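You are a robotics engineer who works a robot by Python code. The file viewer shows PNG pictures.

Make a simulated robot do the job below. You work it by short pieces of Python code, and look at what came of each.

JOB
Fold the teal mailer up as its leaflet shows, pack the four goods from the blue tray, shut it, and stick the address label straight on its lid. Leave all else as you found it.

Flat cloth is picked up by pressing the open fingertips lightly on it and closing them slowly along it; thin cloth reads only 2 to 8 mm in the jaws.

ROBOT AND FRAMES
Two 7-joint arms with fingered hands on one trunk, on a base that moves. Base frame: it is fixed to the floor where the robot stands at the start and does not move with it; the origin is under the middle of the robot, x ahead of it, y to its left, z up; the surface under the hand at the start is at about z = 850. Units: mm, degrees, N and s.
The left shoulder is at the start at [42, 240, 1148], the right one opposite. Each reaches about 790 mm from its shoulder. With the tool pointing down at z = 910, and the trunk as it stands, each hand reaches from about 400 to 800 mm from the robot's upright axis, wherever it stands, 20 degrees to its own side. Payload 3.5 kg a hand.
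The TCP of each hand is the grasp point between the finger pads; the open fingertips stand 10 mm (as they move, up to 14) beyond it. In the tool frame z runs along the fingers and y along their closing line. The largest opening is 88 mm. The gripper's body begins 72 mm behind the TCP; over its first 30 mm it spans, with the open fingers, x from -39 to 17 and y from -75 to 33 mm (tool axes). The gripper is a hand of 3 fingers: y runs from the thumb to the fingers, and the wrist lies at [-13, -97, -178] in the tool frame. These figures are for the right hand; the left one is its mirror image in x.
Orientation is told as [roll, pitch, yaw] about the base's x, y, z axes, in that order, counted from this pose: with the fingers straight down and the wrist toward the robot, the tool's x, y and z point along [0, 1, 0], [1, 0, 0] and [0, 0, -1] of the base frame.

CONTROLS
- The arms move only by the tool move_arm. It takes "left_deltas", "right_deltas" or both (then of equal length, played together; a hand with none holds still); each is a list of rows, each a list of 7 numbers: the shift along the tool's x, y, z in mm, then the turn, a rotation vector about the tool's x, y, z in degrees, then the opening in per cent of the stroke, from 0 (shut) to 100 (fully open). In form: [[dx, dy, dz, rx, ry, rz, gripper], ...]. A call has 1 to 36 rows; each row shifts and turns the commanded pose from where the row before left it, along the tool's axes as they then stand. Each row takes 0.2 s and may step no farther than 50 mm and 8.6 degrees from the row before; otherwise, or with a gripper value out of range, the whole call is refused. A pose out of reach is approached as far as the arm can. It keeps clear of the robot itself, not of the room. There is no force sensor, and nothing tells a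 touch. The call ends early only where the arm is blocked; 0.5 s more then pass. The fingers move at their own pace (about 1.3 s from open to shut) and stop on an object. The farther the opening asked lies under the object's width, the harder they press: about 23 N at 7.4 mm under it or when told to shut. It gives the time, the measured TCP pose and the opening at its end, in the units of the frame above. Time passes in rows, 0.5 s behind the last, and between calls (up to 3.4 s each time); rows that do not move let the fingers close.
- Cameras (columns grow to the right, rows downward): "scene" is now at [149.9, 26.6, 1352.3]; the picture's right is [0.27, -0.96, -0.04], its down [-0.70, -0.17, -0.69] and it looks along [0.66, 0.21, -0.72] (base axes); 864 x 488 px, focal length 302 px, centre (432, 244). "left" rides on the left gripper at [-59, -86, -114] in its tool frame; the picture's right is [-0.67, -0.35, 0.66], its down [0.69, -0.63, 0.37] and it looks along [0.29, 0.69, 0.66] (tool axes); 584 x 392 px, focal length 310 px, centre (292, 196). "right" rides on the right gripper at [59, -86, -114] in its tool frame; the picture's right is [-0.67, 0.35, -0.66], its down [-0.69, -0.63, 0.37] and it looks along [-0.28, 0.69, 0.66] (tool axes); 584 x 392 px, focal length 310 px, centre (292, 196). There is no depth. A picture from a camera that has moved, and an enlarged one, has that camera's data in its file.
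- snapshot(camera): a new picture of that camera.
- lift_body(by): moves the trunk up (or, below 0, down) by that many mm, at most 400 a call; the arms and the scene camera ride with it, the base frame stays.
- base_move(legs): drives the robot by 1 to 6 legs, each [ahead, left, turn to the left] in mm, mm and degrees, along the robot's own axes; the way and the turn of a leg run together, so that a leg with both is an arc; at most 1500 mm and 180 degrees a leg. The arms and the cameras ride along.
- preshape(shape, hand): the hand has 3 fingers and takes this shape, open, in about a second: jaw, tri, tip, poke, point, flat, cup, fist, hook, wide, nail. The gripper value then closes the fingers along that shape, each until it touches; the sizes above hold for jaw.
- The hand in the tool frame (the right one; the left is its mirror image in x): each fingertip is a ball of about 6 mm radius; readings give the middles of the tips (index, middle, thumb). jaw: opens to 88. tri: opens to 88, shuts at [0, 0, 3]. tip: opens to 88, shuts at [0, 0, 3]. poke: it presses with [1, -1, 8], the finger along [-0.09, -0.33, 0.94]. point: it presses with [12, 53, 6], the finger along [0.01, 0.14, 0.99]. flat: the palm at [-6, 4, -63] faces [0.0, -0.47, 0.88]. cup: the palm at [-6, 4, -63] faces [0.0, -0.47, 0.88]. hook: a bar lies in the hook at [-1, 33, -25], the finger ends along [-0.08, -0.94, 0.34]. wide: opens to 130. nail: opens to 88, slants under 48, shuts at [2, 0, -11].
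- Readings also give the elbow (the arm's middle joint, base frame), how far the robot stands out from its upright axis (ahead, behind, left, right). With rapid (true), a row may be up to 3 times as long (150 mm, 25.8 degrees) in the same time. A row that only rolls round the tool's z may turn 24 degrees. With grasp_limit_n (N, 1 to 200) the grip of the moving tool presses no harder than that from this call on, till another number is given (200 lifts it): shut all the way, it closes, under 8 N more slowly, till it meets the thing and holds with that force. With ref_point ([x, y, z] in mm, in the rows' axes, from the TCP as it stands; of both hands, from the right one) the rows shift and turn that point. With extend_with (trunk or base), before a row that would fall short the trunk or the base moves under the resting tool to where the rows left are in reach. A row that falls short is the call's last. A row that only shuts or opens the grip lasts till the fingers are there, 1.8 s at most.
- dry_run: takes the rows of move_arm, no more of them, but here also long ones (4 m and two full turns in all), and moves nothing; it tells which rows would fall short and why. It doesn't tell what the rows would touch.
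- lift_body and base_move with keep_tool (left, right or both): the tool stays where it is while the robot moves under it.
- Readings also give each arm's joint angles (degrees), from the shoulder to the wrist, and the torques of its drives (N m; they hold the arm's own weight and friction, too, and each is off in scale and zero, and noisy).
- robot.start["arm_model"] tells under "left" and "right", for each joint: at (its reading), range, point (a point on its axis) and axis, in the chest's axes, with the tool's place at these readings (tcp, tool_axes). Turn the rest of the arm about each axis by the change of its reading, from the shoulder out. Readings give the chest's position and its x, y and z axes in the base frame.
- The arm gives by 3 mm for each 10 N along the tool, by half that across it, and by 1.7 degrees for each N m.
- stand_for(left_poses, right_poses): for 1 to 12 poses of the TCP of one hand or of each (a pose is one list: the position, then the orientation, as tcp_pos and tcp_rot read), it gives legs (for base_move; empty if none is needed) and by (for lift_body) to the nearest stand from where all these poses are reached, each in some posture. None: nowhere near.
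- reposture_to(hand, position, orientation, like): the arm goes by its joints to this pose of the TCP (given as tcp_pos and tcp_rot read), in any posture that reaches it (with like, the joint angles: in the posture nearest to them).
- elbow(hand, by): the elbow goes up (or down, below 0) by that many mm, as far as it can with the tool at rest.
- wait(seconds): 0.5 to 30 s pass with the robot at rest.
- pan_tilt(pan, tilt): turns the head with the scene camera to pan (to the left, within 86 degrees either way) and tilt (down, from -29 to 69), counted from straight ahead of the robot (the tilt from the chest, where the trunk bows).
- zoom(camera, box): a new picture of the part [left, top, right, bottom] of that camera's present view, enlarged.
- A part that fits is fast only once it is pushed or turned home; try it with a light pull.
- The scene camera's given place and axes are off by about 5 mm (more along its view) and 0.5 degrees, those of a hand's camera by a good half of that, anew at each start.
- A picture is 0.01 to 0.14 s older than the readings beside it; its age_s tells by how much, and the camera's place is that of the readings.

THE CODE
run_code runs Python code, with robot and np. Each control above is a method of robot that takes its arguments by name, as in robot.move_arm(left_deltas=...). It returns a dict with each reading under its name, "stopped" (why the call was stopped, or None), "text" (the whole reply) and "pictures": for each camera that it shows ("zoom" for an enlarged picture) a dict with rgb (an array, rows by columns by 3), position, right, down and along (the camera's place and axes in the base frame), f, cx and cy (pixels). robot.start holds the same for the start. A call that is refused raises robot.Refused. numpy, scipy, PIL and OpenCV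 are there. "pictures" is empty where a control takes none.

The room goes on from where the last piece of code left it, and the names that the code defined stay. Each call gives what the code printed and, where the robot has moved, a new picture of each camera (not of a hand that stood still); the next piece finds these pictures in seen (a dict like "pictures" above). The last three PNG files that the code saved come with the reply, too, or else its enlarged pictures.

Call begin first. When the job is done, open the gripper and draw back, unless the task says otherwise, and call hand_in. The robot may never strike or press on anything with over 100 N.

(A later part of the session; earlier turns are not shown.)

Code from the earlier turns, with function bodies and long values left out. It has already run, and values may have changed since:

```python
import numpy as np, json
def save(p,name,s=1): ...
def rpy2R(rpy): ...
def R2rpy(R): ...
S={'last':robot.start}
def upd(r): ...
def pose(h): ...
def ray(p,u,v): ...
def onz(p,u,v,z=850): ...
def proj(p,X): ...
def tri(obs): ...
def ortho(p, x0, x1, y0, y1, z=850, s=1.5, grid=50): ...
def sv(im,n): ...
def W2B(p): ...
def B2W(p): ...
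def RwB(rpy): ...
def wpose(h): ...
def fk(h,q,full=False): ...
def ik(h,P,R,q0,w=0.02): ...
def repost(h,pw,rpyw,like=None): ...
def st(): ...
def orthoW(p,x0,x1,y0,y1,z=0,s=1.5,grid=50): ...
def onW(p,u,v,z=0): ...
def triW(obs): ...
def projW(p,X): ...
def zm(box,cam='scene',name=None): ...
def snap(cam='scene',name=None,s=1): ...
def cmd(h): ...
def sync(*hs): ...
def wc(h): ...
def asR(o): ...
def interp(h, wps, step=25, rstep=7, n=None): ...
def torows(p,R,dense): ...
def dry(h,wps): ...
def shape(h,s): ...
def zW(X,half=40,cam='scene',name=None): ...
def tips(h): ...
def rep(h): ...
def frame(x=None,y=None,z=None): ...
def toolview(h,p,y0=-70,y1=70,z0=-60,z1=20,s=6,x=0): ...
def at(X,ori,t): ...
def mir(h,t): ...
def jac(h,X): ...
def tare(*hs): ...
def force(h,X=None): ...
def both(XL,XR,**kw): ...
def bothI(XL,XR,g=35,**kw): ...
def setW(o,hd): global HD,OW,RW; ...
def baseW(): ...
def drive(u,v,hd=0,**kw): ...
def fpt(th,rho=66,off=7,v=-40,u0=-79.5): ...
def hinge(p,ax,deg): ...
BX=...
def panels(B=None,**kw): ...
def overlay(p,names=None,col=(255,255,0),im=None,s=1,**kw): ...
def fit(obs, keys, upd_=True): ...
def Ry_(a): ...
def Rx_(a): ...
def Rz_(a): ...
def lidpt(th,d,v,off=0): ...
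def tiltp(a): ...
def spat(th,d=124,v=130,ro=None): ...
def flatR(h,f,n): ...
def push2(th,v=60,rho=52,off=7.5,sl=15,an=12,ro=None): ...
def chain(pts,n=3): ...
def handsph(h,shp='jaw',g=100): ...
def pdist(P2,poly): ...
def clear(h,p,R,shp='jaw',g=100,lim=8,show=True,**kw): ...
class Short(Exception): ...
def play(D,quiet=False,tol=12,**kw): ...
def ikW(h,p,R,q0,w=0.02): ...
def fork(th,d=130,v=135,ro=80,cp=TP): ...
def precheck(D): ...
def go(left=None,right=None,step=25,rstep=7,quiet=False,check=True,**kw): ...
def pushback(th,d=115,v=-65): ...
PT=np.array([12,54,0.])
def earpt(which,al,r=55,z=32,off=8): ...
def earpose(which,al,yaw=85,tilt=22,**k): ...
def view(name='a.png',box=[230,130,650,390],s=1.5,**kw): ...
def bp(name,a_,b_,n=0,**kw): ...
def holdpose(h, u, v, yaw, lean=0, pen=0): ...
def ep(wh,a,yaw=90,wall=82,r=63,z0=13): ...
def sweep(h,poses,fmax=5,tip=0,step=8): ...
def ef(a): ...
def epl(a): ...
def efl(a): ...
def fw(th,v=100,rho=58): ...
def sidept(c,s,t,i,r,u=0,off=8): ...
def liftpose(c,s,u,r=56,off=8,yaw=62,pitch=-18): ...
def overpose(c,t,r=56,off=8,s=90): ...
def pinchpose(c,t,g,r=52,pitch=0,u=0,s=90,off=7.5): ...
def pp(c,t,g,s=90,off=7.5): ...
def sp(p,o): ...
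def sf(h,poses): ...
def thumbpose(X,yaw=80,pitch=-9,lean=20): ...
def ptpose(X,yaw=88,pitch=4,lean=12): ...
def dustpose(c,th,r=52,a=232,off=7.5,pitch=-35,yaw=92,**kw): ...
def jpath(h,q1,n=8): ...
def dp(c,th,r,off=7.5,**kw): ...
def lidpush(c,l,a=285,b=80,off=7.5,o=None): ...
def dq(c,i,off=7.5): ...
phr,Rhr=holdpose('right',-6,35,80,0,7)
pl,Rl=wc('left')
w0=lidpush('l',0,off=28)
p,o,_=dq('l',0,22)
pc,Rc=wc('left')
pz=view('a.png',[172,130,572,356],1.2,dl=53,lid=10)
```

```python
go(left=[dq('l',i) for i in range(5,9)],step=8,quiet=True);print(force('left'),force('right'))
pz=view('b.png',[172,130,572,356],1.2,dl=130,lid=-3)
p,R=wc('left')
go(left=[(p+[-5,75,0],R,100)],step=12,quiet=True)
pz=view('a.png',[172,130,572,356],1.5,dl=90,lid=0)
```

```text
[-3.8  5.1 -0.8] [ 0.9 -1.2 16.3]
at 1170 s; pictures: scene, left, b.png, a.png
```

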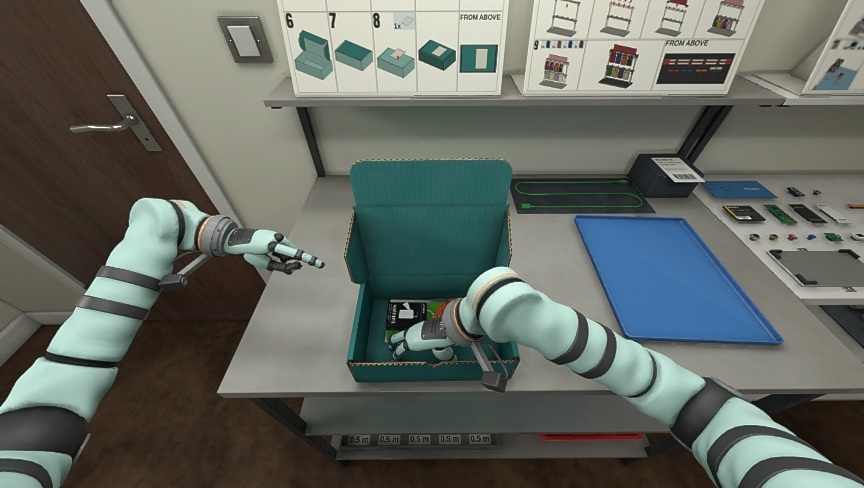

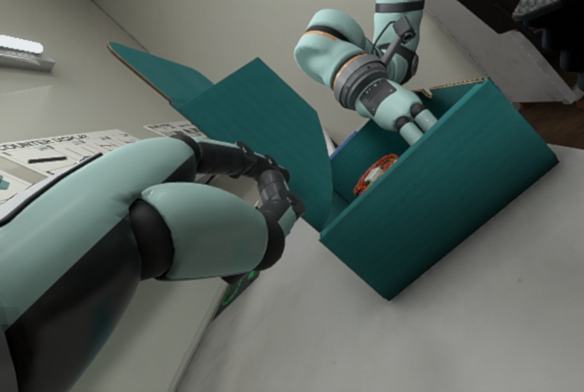

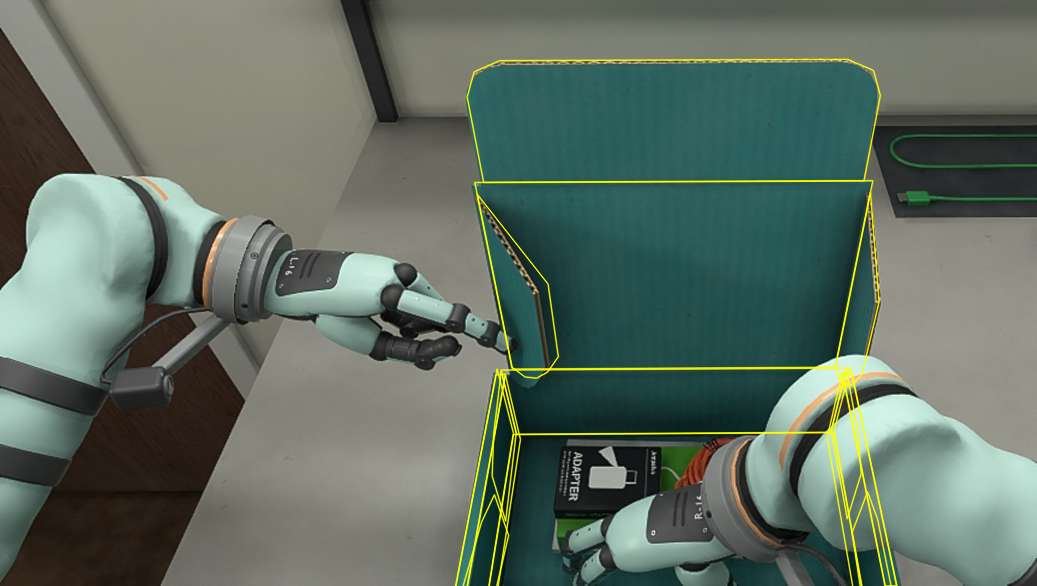

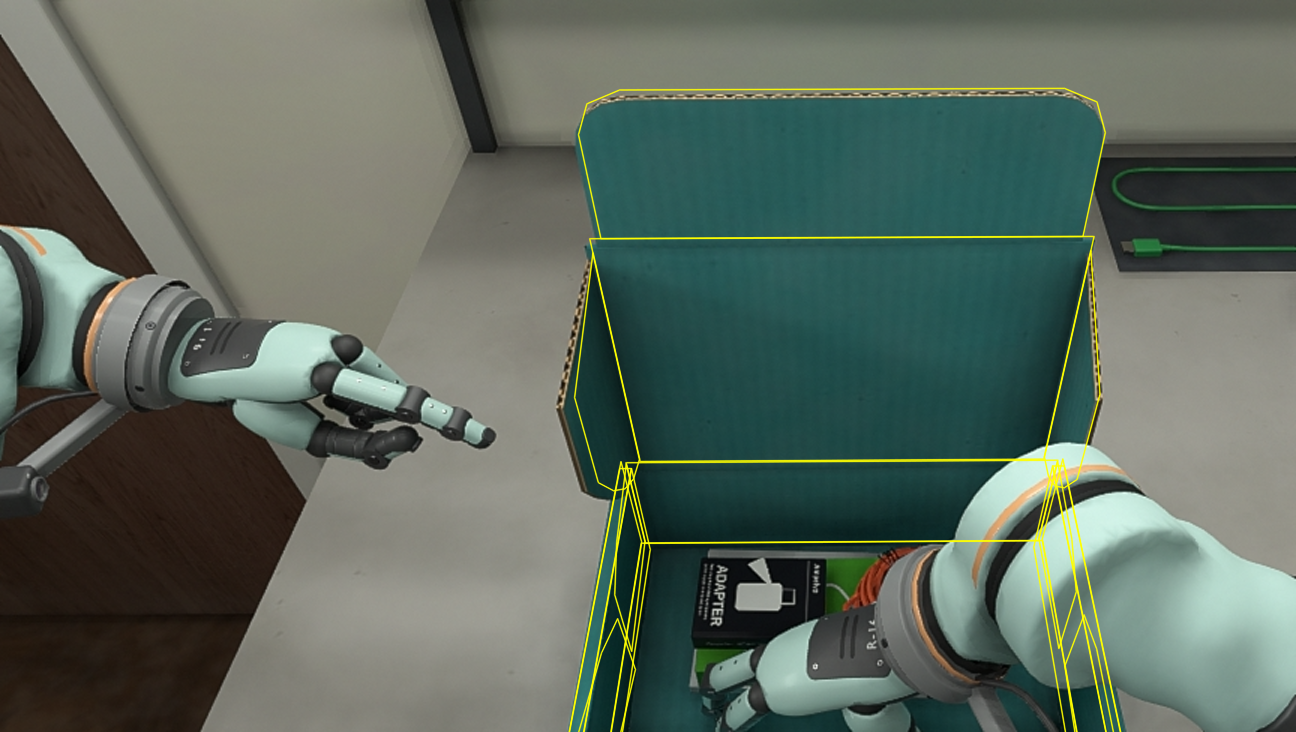

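```python
BX.update(dl=85,lid=1)
fit([(pz,'lid',313,113,586/1.5,246/1.5),(pz,'lid',313,-113,1092/1.5,241/1.5),(pz,'dl',282,181.5,560/1.5,404/1.5),(pz,'dl',225,181.5,584/1.5,491/1.5),(pz,'dr',282,-181.5,1100/1.5,401/1.5)],['lid','dl','dr','v'])
go(left=[dp('l',88,42,10,a=212,lid=-2),dq('l',7),dq('l',8),dq('l',9)],step=8,quiet=True);print(force('left'),force('right'))
p,R=wc('left')
go(left=[(p+[-8,80,0],R,100)],step=12,quiet=True)
pz=view('a.png',[172,130,572,356],1.5,dl=92,lid=-2)
```

```text
{'lid': 1.4, 'dl': 85.9, 'dr': 93.2, 'v': 24.8} res mm [-0.4 -0.9  0.3  0.4 -0.4  0.6  0.4 -1.6 -0.   0.7]
[-3.6  6.1  2.2] [ 1.8  0.2 14.9]
at 1177 s; pictures: scene, a.png
```

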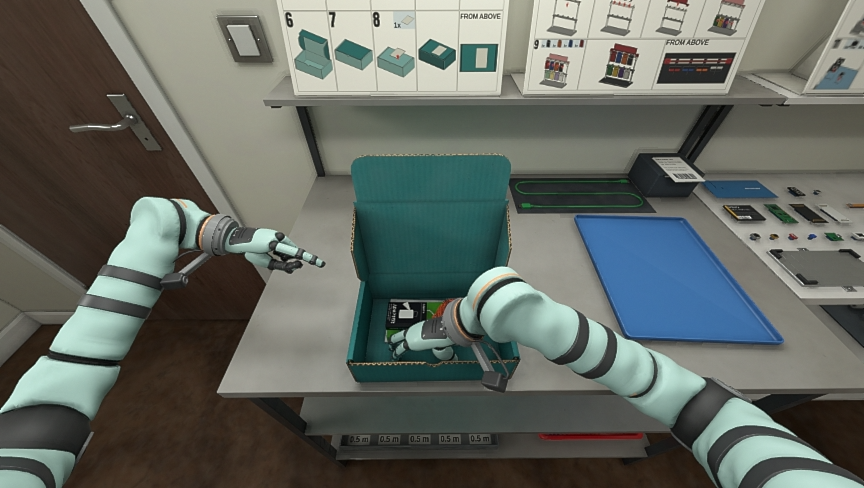

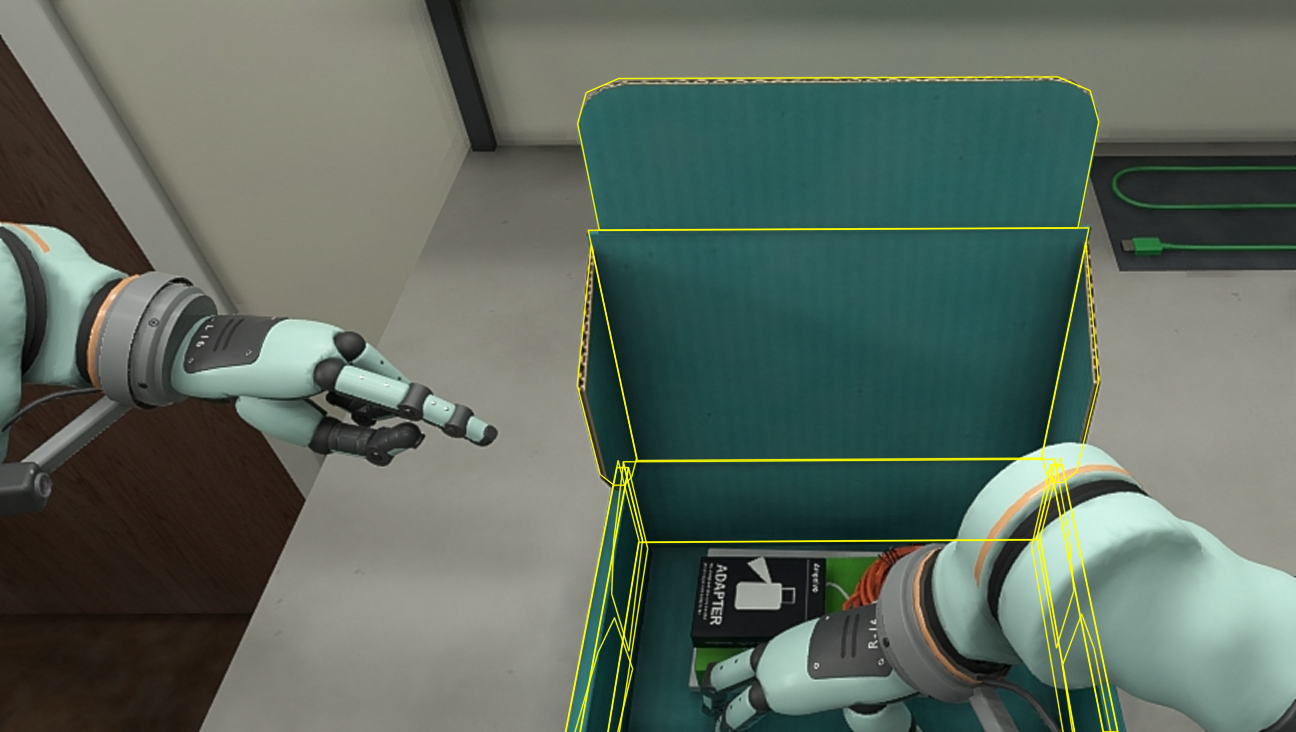

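```python
BX.update(dl=92,lid=-1.5)
go(right=[(phr+[0,0,15],Rhr,100),(phr+[0,0,60],Rhr,100),(phr+[-15,0,120],Rhr,100),(phr+[-25,-120,140],Rhr,100),([-10,-220,160],[0,-15,75],100)],quiet=True)
shape('right','point')
def lidpull(l,a=292,b=92,off=7.5):
    o=[0,np.interp(l,[30,80],[-33,-15]),-np.interp(l,[0,60],[96,88])]
    return (at(bp('lid',a,b,-off,lid=l),o,mir('left',PT)),o,100)
q=S['last']['left_joint angles']
for l,off in [(-1.5,25),(0,7.5),(15,7.5),(30,7.5),(45,7.5),(60,7.5),(75,7.5),(88,7.5)]:
    w=lidpull(l,off=off);q,e=ikW('left',w[0],w[1],q);print(l,w[0],q.round(0),round(e,1),end=' ');clear('left',w[0],w[1],'point',100,8,lid=l)
st()
```

```text
-1.5 [172.3 160.6 182.4] [  58.   38.  -13.   72.  147. -108.  -29.] 0.0 {}
0 [151.3 160.6 183.4] [  54.   40.  -12.   79.  147. -105.  -27.] 0.0 {'thumb-lid': 6, 'index-lid': 1, 'index-tuck': 6, 'thumb-dl': 6, 'index-dl': 5}
15 [114.8 161.1 181.4] [  47.   42.  -10.   92.  144. -100.  -23.] 0.0 {'thumb-lid': 6, 'index-lid': 1, 'thumb-dl': 6, 'index-dl': 7}
30 [ 79.9 161.6 170.4] [ 39.  43.  -7. 103. 140. -96. -21.] 0.0 {'thumb-lid': 6, 'index-lid': 0, 'thumb-dl': 6}
45 [ 49.1 164.7 155.6] [ 34.  46.  -7. 112. 135. -93. -16.] 0.0 {'thumb-lid': 7, 'index-lid': 0, 'thumb-dl': 7}
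60 [ 24.  167.2 134. ] [ 30.  48.  -7. 119. 129. -92. -12.] 0.0 {'index-lid': 1}
75 [  8.2 168.9 107.5] [ 28.  49. -10. 123. 124. -93. -10.] 0.0 {'index-lid': 1}
88 [  1.5 169.3  79.5] [ 25.  47. -11. 123. 120. -93. -12.] 0.0 {'index-lid': 1}
left W [107.6 239.9 108.5] [ -0.2 -35.2 -92. ] w 0.0 point q [  36.   45.   -5.   85.  150. -106.  -35.] elb [-149.  458.  123.]
right W [ -10.2 -217.9  160.3] [  0.2 -15.   75. ] w 0.0 point q [ 16.  63.  12. 126. 136. -93.  -6.] elb [-254. -480.  167.]
t 1186.2 stopped None chest [-357.6   26.1  302.7]
at 1186 s; pictures: scene, right
```

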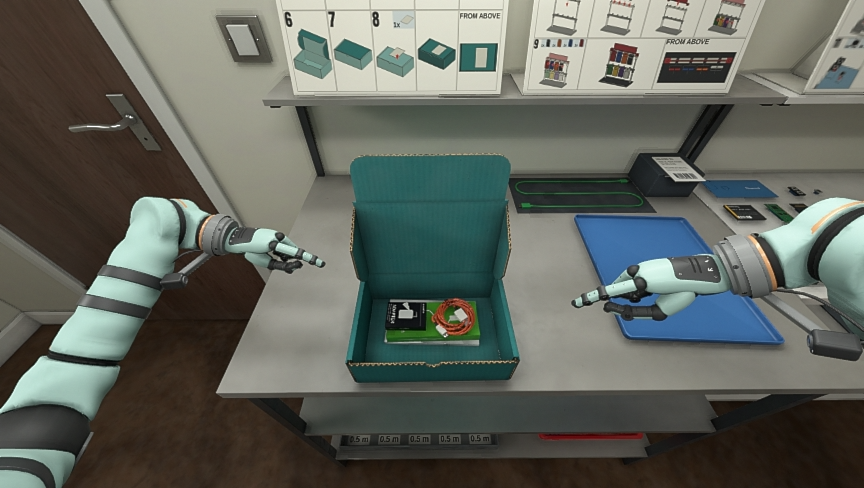

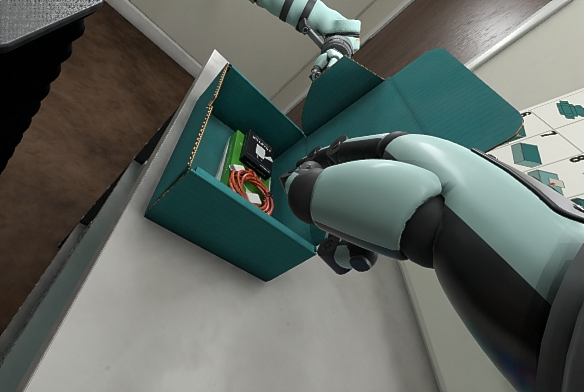

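```python
w0=lidpull(-1.5,off=25)
go(left=[(w0[0]+[-5,65,-15],w0[1],100),w0],quiet=True);tare('left')
go(left=[lidpull(l) for l in (0,10,20,30,38)],step=8,quiet=True);print(force('left'))
pz=view('a.png',[252,170,612,400],1.5,lid=38)
```

```text
[ 0.1 -0.7  0.2]
at 1193 s; pictures: scene, left, a.png
```

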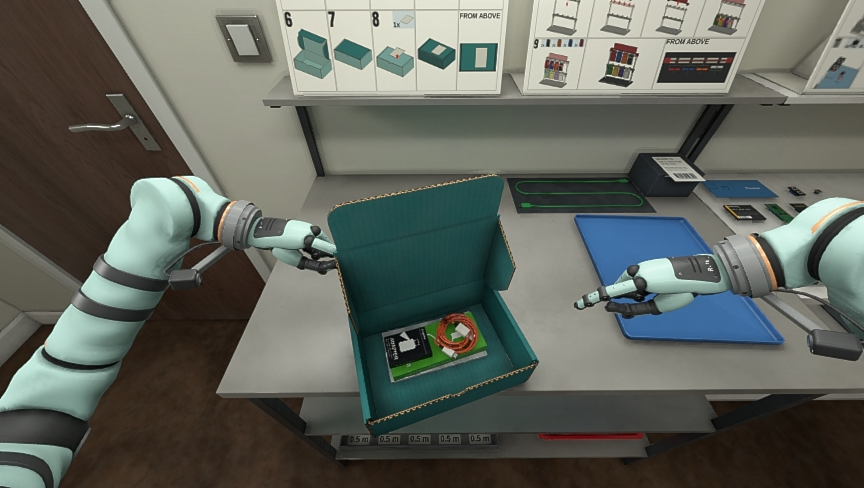

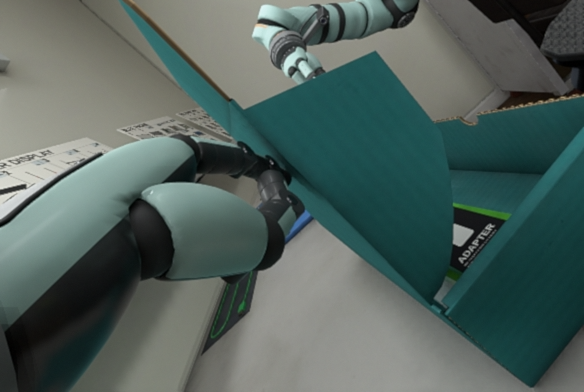

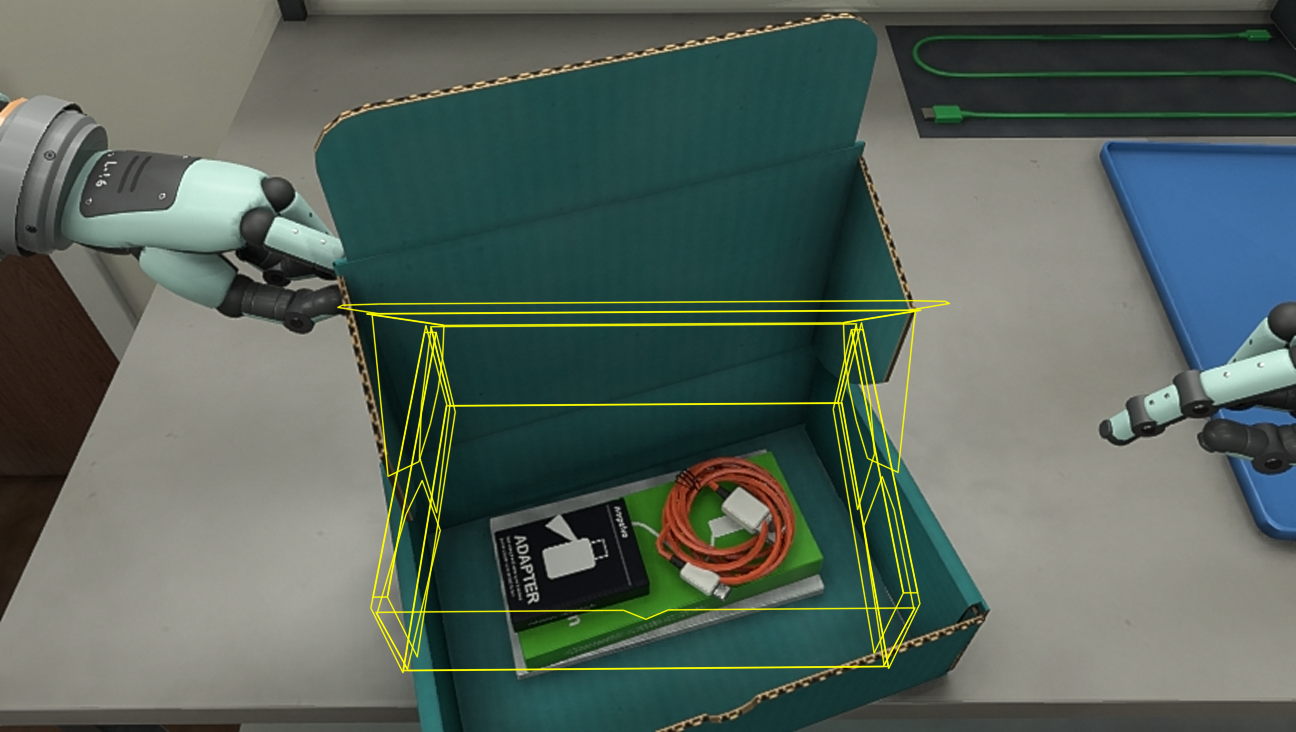

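```python
ps=snap('scene')
BX.update(lid=12,yaw=18,u=10,v=10)
fit([(pz,'lid',313,113,333/1.5,262/1.5),(pz,'lid',313,-113,864/1.5,143/1.5),(pz,'sr',-81,-202,988/1.5,609/1.5),(pz,'floor',-81,-124.5,948/1.5,673/1.5),(pz,'floor',79,-116,806/1.5,425/1.5),(ps,'sl',-81,202,365,425)],['u','v','yaw','lid'])
pz=view('a.png',[232,170,632,440],1.5)
print([bp('floor',a,b).round(0) for a,b in [(-80,123),(-80,-123),(80,123),(80,-123)]]);print(tips('left'))
```

```text
{'u': -2.4, 'v': 14.2, 'yaw': 17.9, 'lid': 4.5} res mm [ 0.3  0.4 -0.2 -0.4 -0.3  1.4  1.1  1.3 -2.7 -0.8  1.4 -1.5]
[array([-116.,  107.,    1.]), array([ -41., -127.,    1.]), array([ 36., 156.,   1.]), array([112., -78.,   1.])]
[[ 53.1 120.4 189. ]
 [ 73.  193.9 201.3]
 [ 50.4 154.  195.6]]
at 1193 s; pictures: a.png
```

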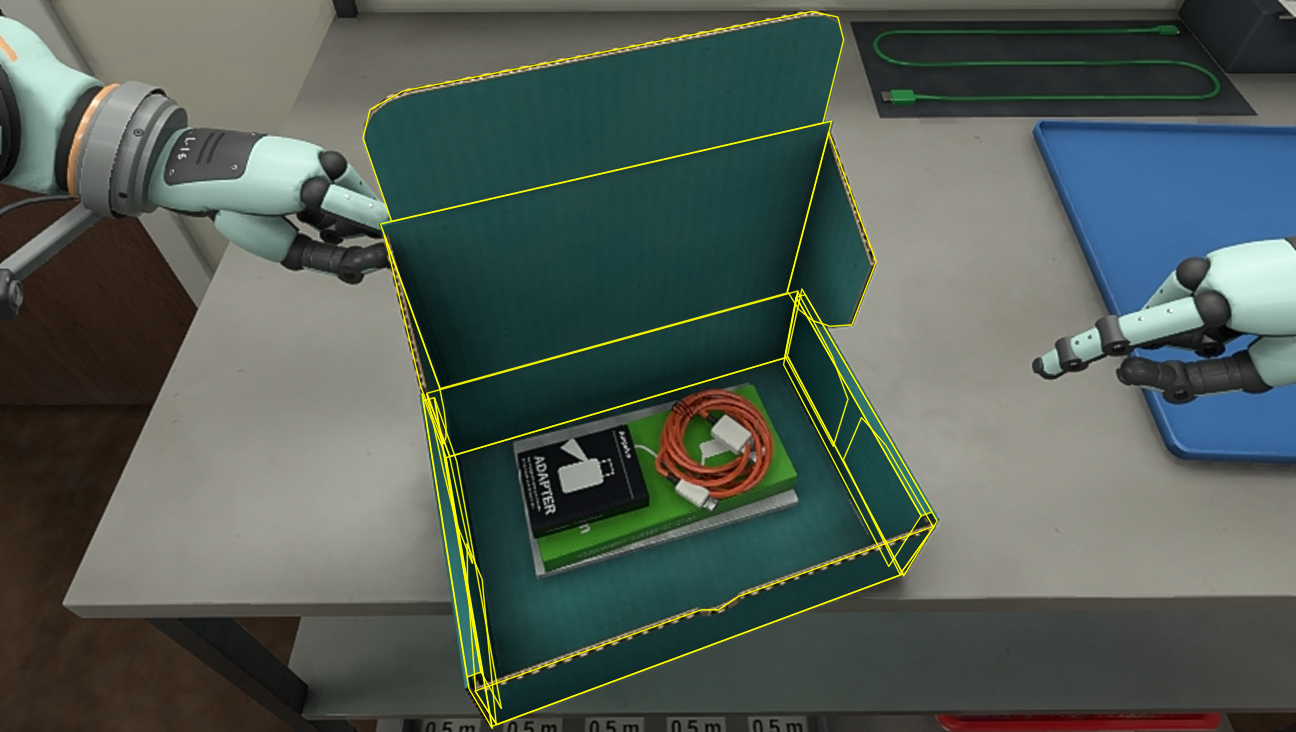

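```python
p,R=wc('left')
go(left=[(p+[22,8,0],R,100),(p+[30,80,10],R,100),(p+[20,120,20],R,100)],step=15,quiet=True)
drive(-440,22,0)
shape('right','jaw')
pz=view('a.png',[232,150,632,420],1.5)
def fpinch(z=48,b=0,**kw):
    B=dict(BX);B.update(kw)
    return (bp('f',-80-z,b,0,**kw),[0,0,B['yaw']])
p,o=fpinch();print(p,o);clear('right',p,o,'jaw',40,12)
q=S['last']['right_joint angles'];print(q)
for w in [(p+[0,0,70],o),(p,o),fpinch(u=45,v=24,yaw=0)]:
    q,e=ikW('right',w[0],w[1],q);print(q.round(0),e)
st()
```

```text
base [-443.9   21.7   -0.3] None
[-80.1 -10.9  49. ] [0, 0, 17.9]
{}
[15.9, 62.6, 11.5, 126.3, 135.8, -93.2, -5.7]
[  66.   33.  -53.  138.   95. -141.  131.] 0.06892297755158021
[  56.   34.  -60.  136.   72. -128.  118.] 0.013544519990905592
[  63.   24.  -62.  121.   80. -141.  141.] 0.015206908735885262
left W [ 13.5 278.3 182.8] [ -0.2 -30.4 -91.1] w 0.1 point q [  36.   58.   -2.   93.  159. -107.  -27.] elb [-238.  495.  176.]
right W [ -79. -224.  161.] [  0.2 -15.   75.2] w 79.4 jaw q [ 16.  63.  12. 126. 136. -93.  -6.] elb [-323. -485.  164.]
t 1197.6 stopped None chest [-427.1   20.3  301.2]
at 1198 s; pictures: scene, right, left, a.png
```

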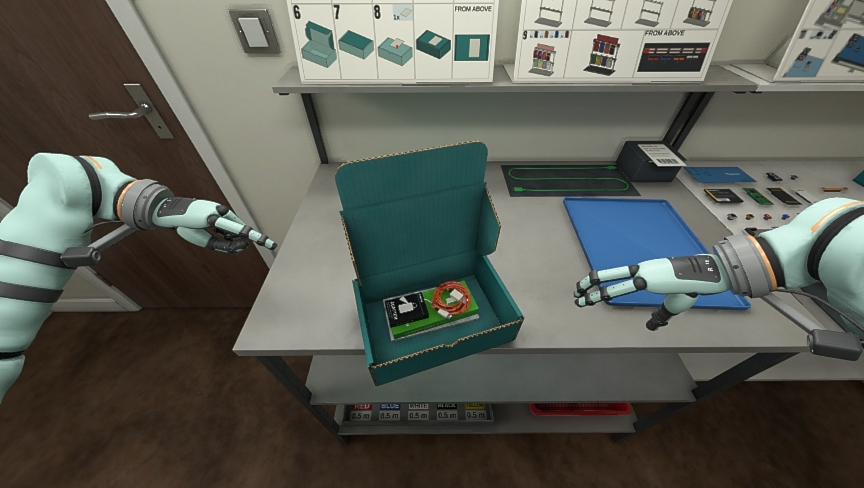

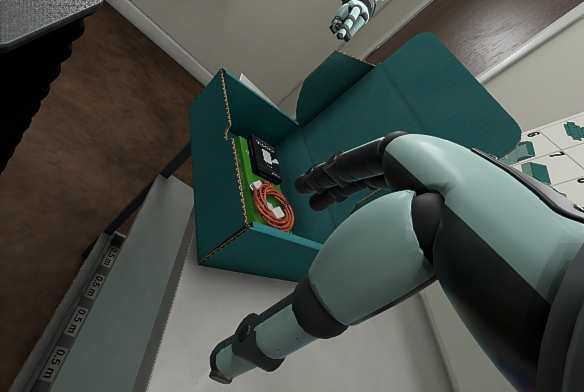

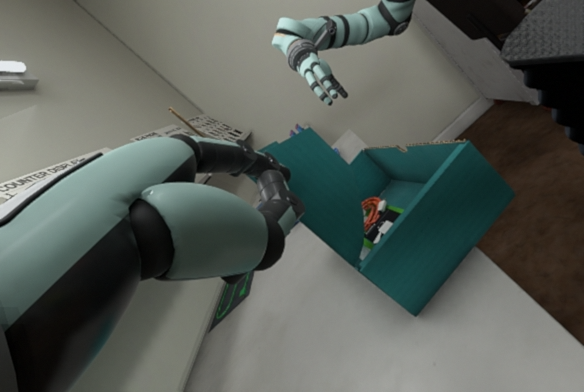

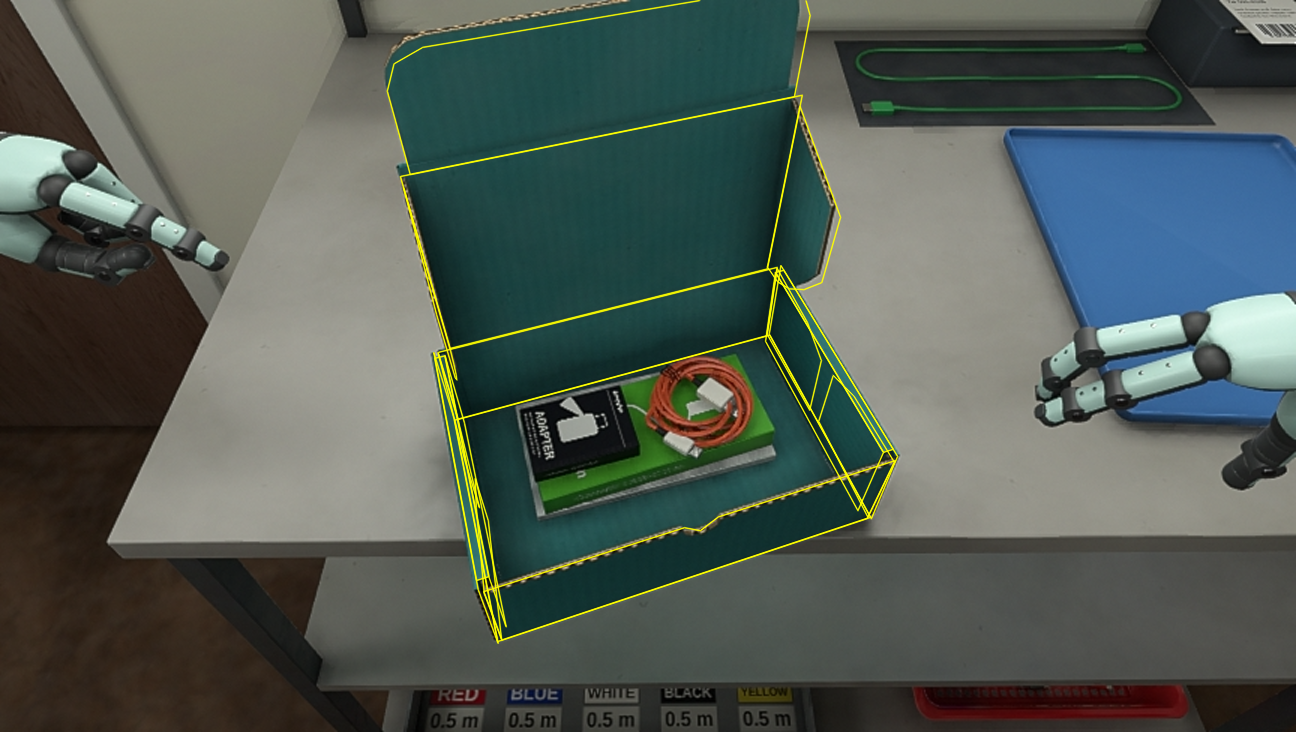

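```python
BX['lid']=1
p,o=fpinch()
wps=[([-65,-40,150],[0,-5,70],60),(p+[5,5,85],[0,0,40],45),(p+[0,0,55],o,40),(p,o,40)]
go(right=wps,step=18,quiet=True);tare('right');rep('right');st()
```

```text
cmd [-80.1 -10.9  49. ] at [-76.9 -11.6  48.2] [ 0.2  0.2 18.1] tips [  4.9  23.8   4.6  -8.8  23.9   3.   -0.2 -23.6   3.5] tz [43.5 45.1 44.8] tq [11.8  4.   5.4  1.7 -0.4 -0.1 -0.1]
left W [ 13.3 279.4 180.7] [ -0.2 -30.4 -91.1] w 0.1 point q [  36.   58.   -2.   93.  159. -107.  -27.] elb [-234.  496.  176.]
right W [-76.9 -11.6  48.2] [ 0.2  0.2 18.1] w 34.5 jaw q [  63.   38.  -66.  136.   72. -120.  120.] elb [-129. -341.  181.]
t 1206.2 stopped None chest [-426.7   22.   300.4]
at 1206 s; pictures: scene, right
```

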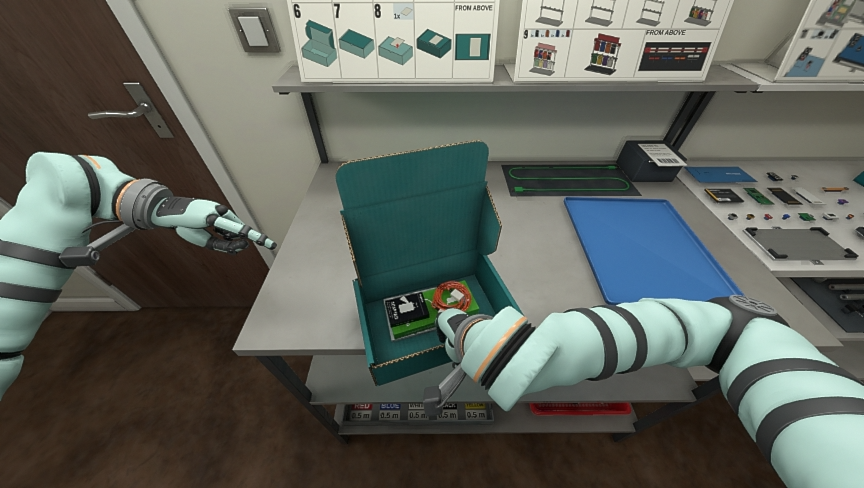

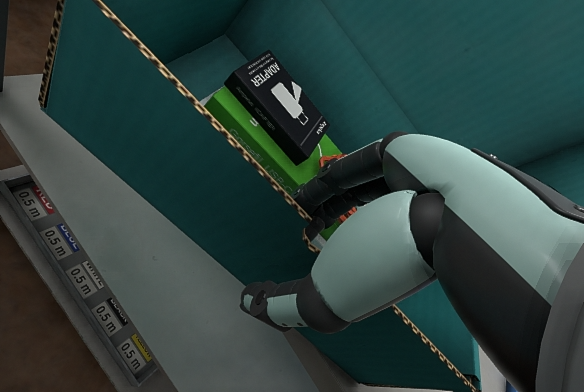

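```python
p=p+[1.5,0,0]
go(right=[(p,o,20),(p,o,8),(p,o,0),(p,o,0)],quiet=True);print(S['last']['right_width'])
p2,o2=fpinch(u=48,v=24,yaw=0)
go(right=[(p2+[0,0,0.5],o2,0)],step=6,rstep=2,quiet=True);rep('right')
BX.update(u=48,v=24,yaw=0)
pz=view('a.png',[232,130,632,400],1.5)
```

```text
1.9
cmd [-33.7  24.   49.5] at [-30.9  22.6  48. ] [-0.1 -0.1  0.2] tips [ 5.7  2.8  2.  -8.7  5.6  3.6 -0.4 -6.   2.1] tz [46.  44.4 45.9] tq [14.3  2.8  6.3  1.8 -0.7 -0.3 -0.1]
at 1211 s; pictures: scene, right, a.png
```

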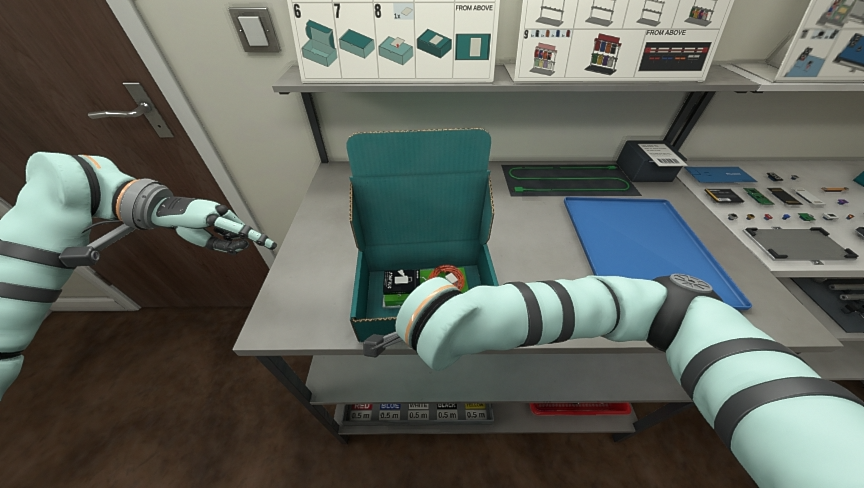

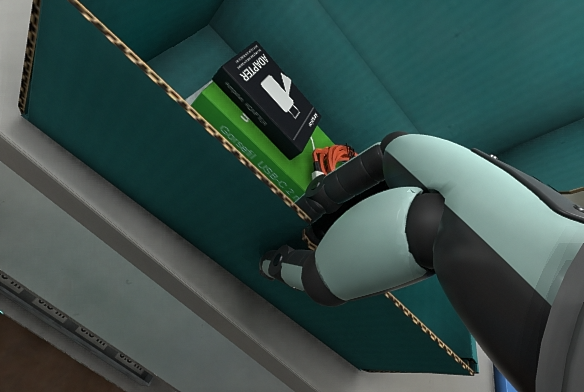

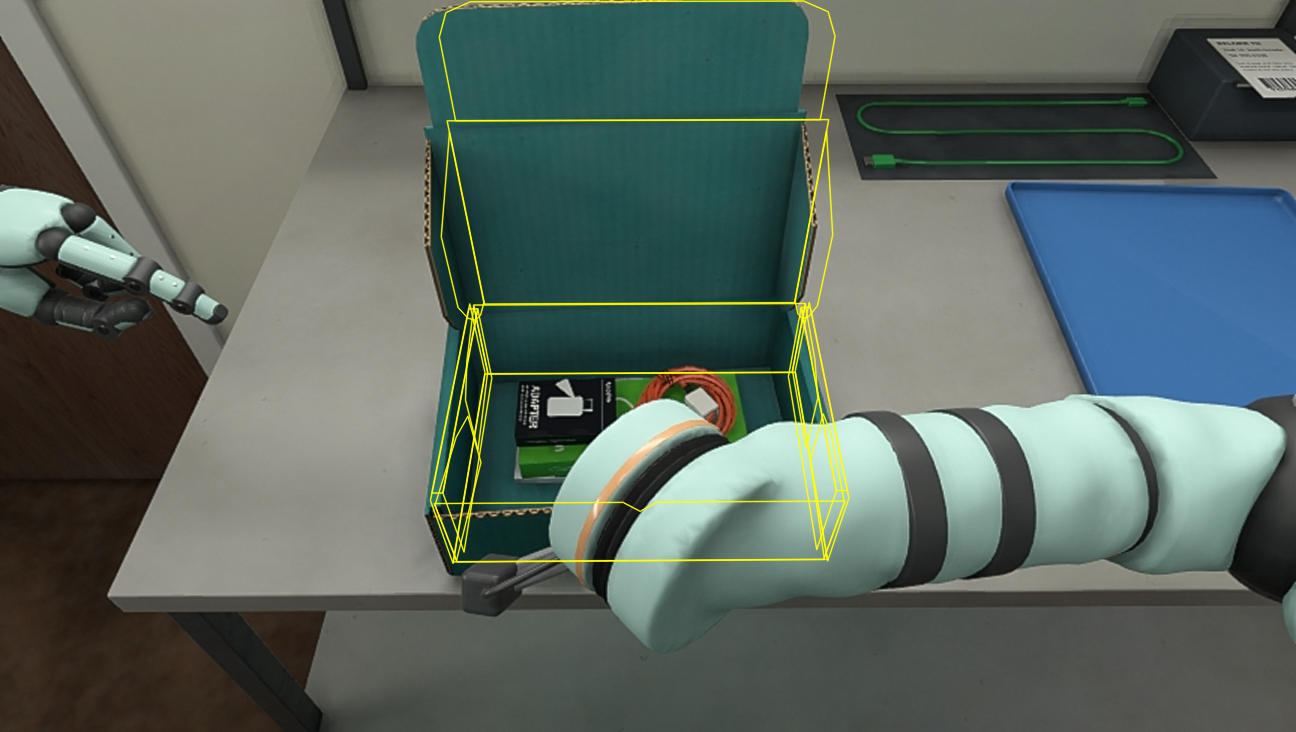

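```python
go(right=[(p2+[0,0,0.5],[0,0,-5.5],0),(p2+[0,0,0.5],[0,0,-3],0)],rstep=1.5,quiet=True);tare('right')
go(right=[(p2+[0,0,-2.5],[0,0,-3],0)],quiet=True);print(force('right'));rep('right')
pz=view('a.png',[232,130,632,400],1.5)
```

```text
[1.9 0.9 6.7]
cmd [-33.7  24.   46.5] at [-31.2  23.1  47.1] [ 0.  -0.1 -3.1] tips [ 5.2  2.8  2.5 -6.8  5.   3.2  1.2 -5.9  2. ] tz [44.6 43.9 45.1] tq [10.7  2.8  3.9  0.9  0.5  0.3 -0.2]
at 1213 s; pictures: scene, right, a.png
```

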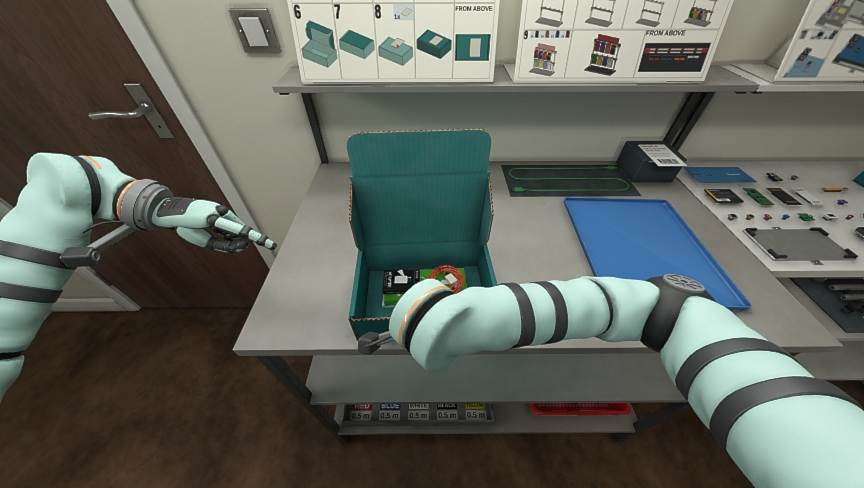

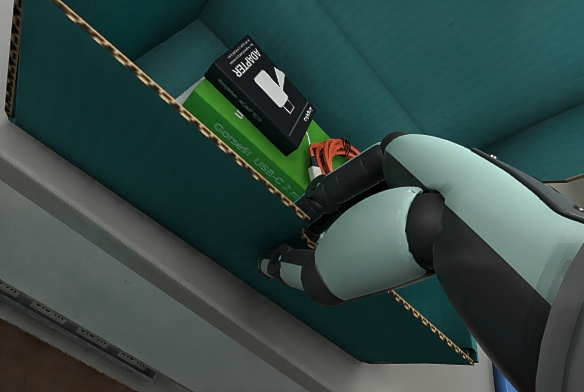

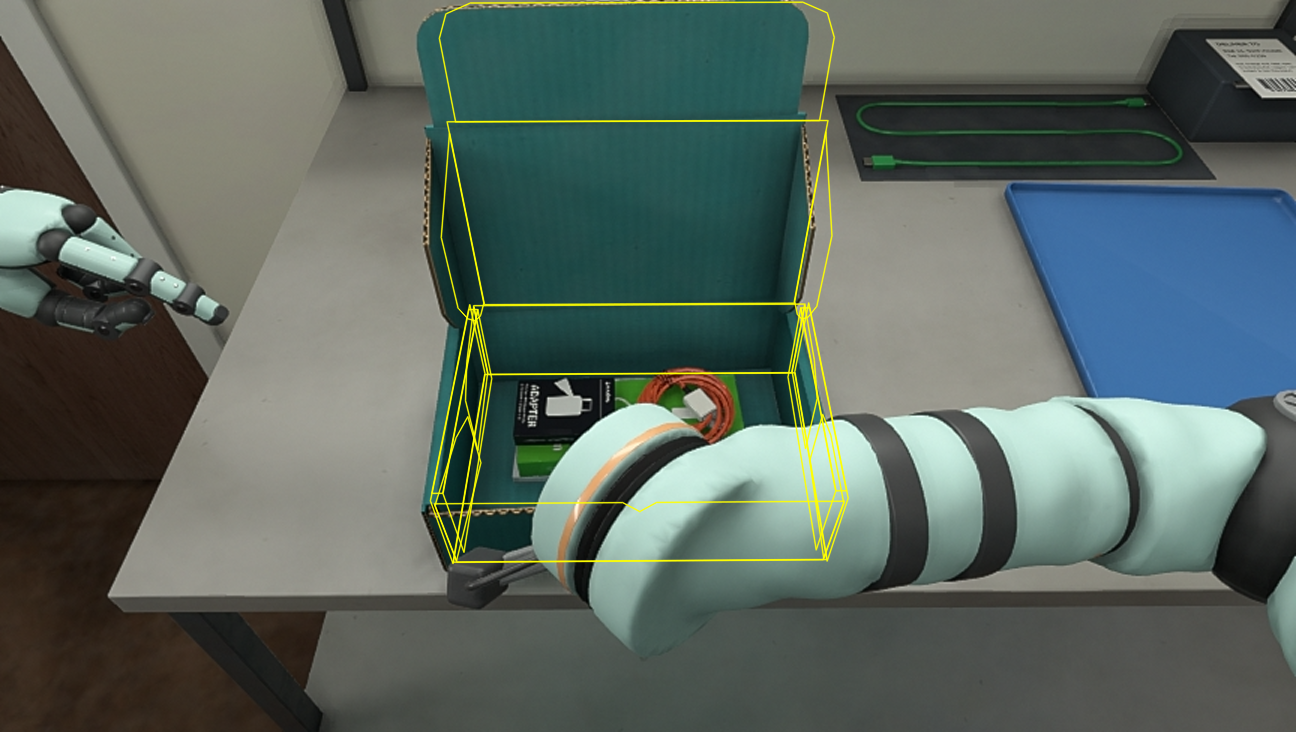

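```python
fit([(pz,'lid',313,113,424/1.5,127/1.5),(pz,'lid',313,-113,807/1.5,113/1.5),(pz,'sl',-81,202,422/1.5,512/1.5),(pz,'floor',-81,124.5,447/1.5,571/1.5)],['u','v','yaw','lid'])
def tuckpull(l,a=366,b=5,off=7.5,tuck=0):
    o=[0,np.interp(l,[0,45],[-5,-20]),-65]
    return (at(bp('tuck',a,b,-off,lid=l,tuck=tuck),o,mir('left',PT)),o,100)
q=S['last']['left_joint angles']
for l,off in [(1,25),(1,7.5),(15,7.5),(30,7.5),(45,7.5),(52,7.5)]:
    w=tuckpull(l,off=off);q,e=ikW('left',w[0],w[1],q);print(l,w[0],q.round(0),round(e,1),end=' ');clear('left',w[0],w[1],'point',100,8,lid=l)
p,R=wpose('right')
for l in (40,45,50,55,60): print(l,end=' ');clear('right',p,R,'jaw',0,25,lid=l)
```

```text
{'u': 48.6, 'v': 31.6, 'yaw': 3.2, 'lid': 0.8} res mm [ 0.8  0.  -0.9  0.5  1.1 -1.1 -1.   1.1]
1 [142.7  96.3 282. ] [  82.   39.  -28.   77.  116. -104.   16.] 0.0 {'thumb-tuck': -4}
1 [125.2  95.4 282. ] [  81.   41.  -28.   82.  117. -103.   19.] 0.0 {'thumb-tuck': 0, 'index-tuck': -1, 'middle-tuck': -2}
15 [ 75.   92.  273.2] [ 73.  45. -25. 100. 115. -98.  26.] 0.0 {'thumb-tuck': -4, 'index-tuck': 0, 'middle-tuck': 1}
30 [ 24.3  88.2 250.6] [ 62.  47. -20. 116. 109. -93.  31.] 0.0 {'thumb-tuck': -6, 'index-tuck': 0, 'middle-tuck': 2}
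45 [-19.9  84.4 215.4] [ 50.  45. -17. 129. 101. -88.  32.] 0.0 {'thumb-tuck': -7, 'index-tuck': 0, 'middle-tuck': 2}
52 [-37.7  83.4 197.2] [ 46.  45. -17. 133.  98. -87.  33.] 0.0 {'thumb-tuck': -7, 'index-tuck': 0, 'middle-tuck': 3}
40 {'thumb-f': -2, 'index-f': 1, 'middle-f': -1}
45 {'thumb-f': -2, 'index-f': 1, 'middle-f': -1}
50 {'thumb-f': -2, 'index-f': 1, 'middle-f': -1}
55 {'thumb-f': -2, 'index-f': 1, 'middle-f': -1, 'flange-tuck': 23}
60 {'thumb-f': -2, 'index-f': 1, 'middle-f': -1, 'flange-tuck': 4}
at 1213 s; pictures: none, as the robot has not moved
```

```python
def tuckpull(l,a=372,b=0,off=7.5,tuck=0):
    o=[0,np.interp(l,[0,50],[10,3]),-72]
    return (at(bp('tuck',a,b,-off,lid=l,tuck=tuck),o,mir('left',PT)),o,100)
q=S['last']['left_joint angles']
for l,off in [(1,22),(1,7.5),(15,7.5),(30,7.5),(45,7.5),(52,7.5)]:
    w=tuckpull(l,off=off);q,e=ikW('left',w[0],w[1],q);print(l,w[0],q.round(0),round(e,1),end=' ');clear('left',w[0],w[1],'point',100,8,lid=l)
w0=tuckpull(1,off=22)
go(left=[([50,270,300],[0,-10,-80],100),(w0[0]+[-30,60,45],w0[1],100),(w0[0]+[0,0,38],w0[1],100),w0],quiet=True);tare('left');print(tips('left'))
go(left=[tuckpull(l) for l in (1,8,15,22,30)],step=8,quiet=True);print(force('left'),force('right'))
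pz=view('a.png',[232,130,632,400],1.5,lid=29)
```

```text
1 [146.8  91.7 302.2] [  97.   33.  -37.   57.  127. -121.   14.] 0.0 {'thumb-tuck': 8}
1 [132.3  90.9 302.2] [  96.   35.  -38.   63.  129. -121.   18.] 0.0 {'thumb-tuck': 5, 'index-tuck': 1}
15 [ 80.3  88.2 295.9] [  90.   42.  -37.   83.  131. -117.   28.] 0.0 {'thumb-tuck': 6, 'index-tuck': 1}
30 [ 27.6  85.5 275.2] [  84.   46.  -35.  100.  129. -112.   35.] 0.0 {'thumb-tuck': 8, 'index-tuck': 0}
45 [-18.4  83.1 241.6] [  76.   49.  -33.  115.  124. -107.   40.] 0.0 {'index-tuck': 0}
52 [-36.8  82.1 222.3] [  72.   49.  -33.  120.  121. -105.   42.] 0.0 {'index-tuck': 0}
[[156.1  39.  290.8]
 [159.5  92.7 349. ]
 [146.9  60.1 318.9]]
[ 1.1 -1.6  0.6] [0.8 3.  5.1]
at 1221 s; pictures: scene, left, a.png
```

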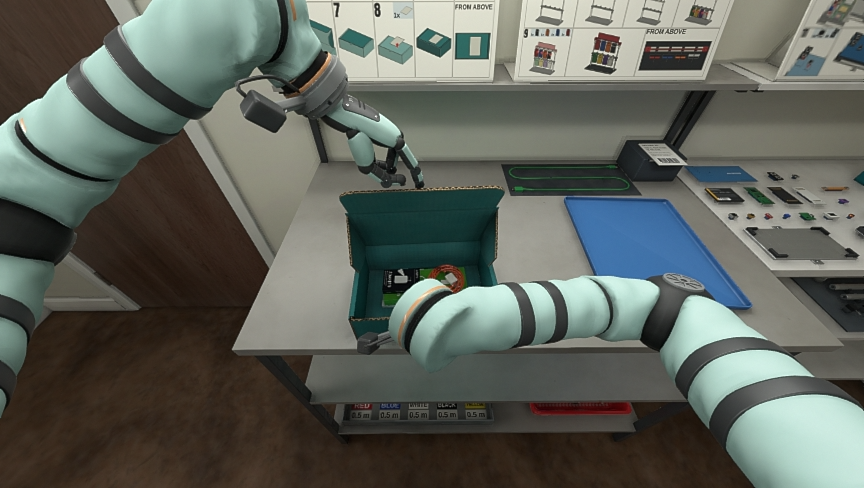

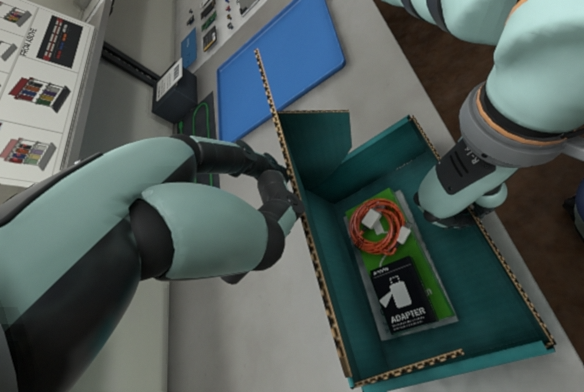

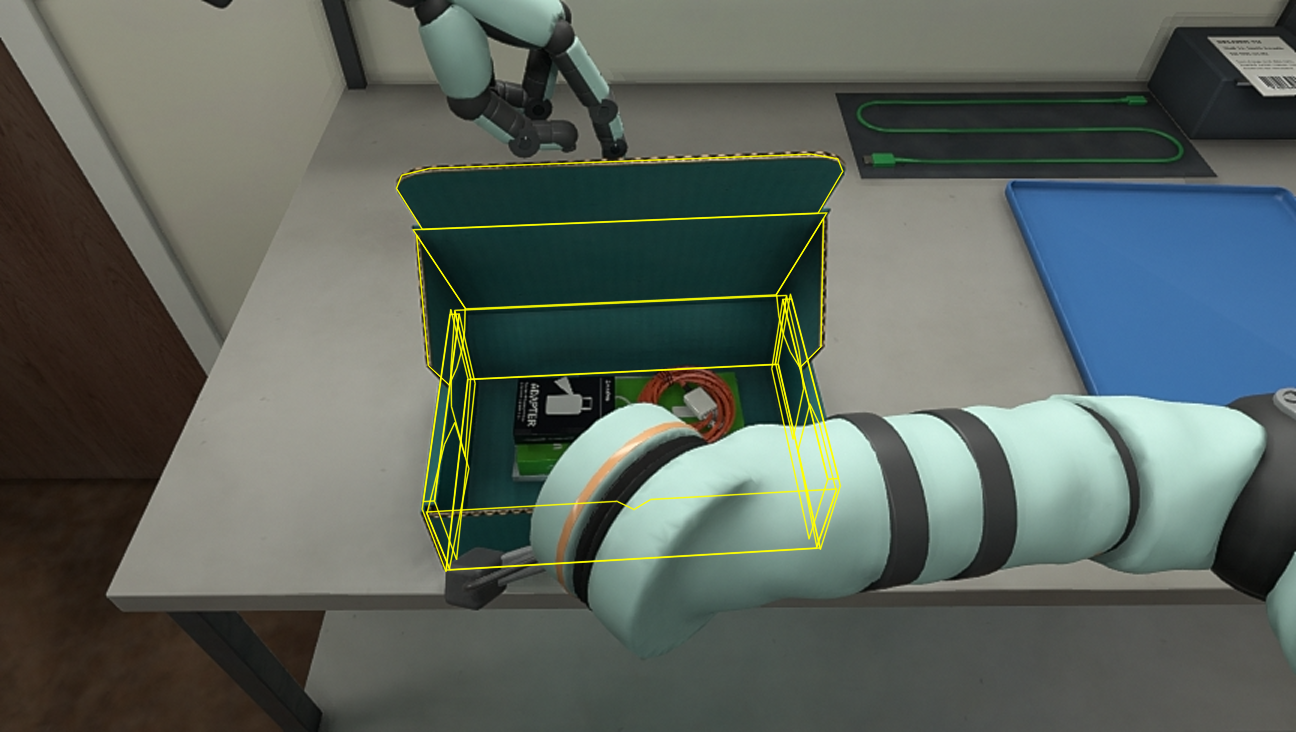

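```python
go(left=[tuckpull(l) for l in (37,45,52)],step=8,quiet=True);print(force('left'),force('right'))
pz=view('b.png',[232,130,632,400],1.3,lid=51)
go(left=[tuckpull(l) for l in (45,38,31)]+[tuckpull(28,off=28)],step=12,quiet=True)
p,R=wc('right')
go(right=[(p+[0,0,2.5],R,0),(p+[0,0,2.5],R,12),(p+[0,0,2.5],R,25),(p+[0,0,2.5],R,25)],quiet=True)
go(right=[(p+[-2,0,52],R,25),(p+[-35,-25,55],[0,0,25],25),([-60,-110,110],[0,-10,60],25),([-40,-200,140],[0,-20,70],60)],step=15,quiet=True)
pz=view('a.png',[232,130,632,400],1.5,lid=32)
```

```text
[0.1 1.1 2.2] [2.4 3.6 4.4]
at 1234 s; pictures: scene, right, left, b.png, a.png
```

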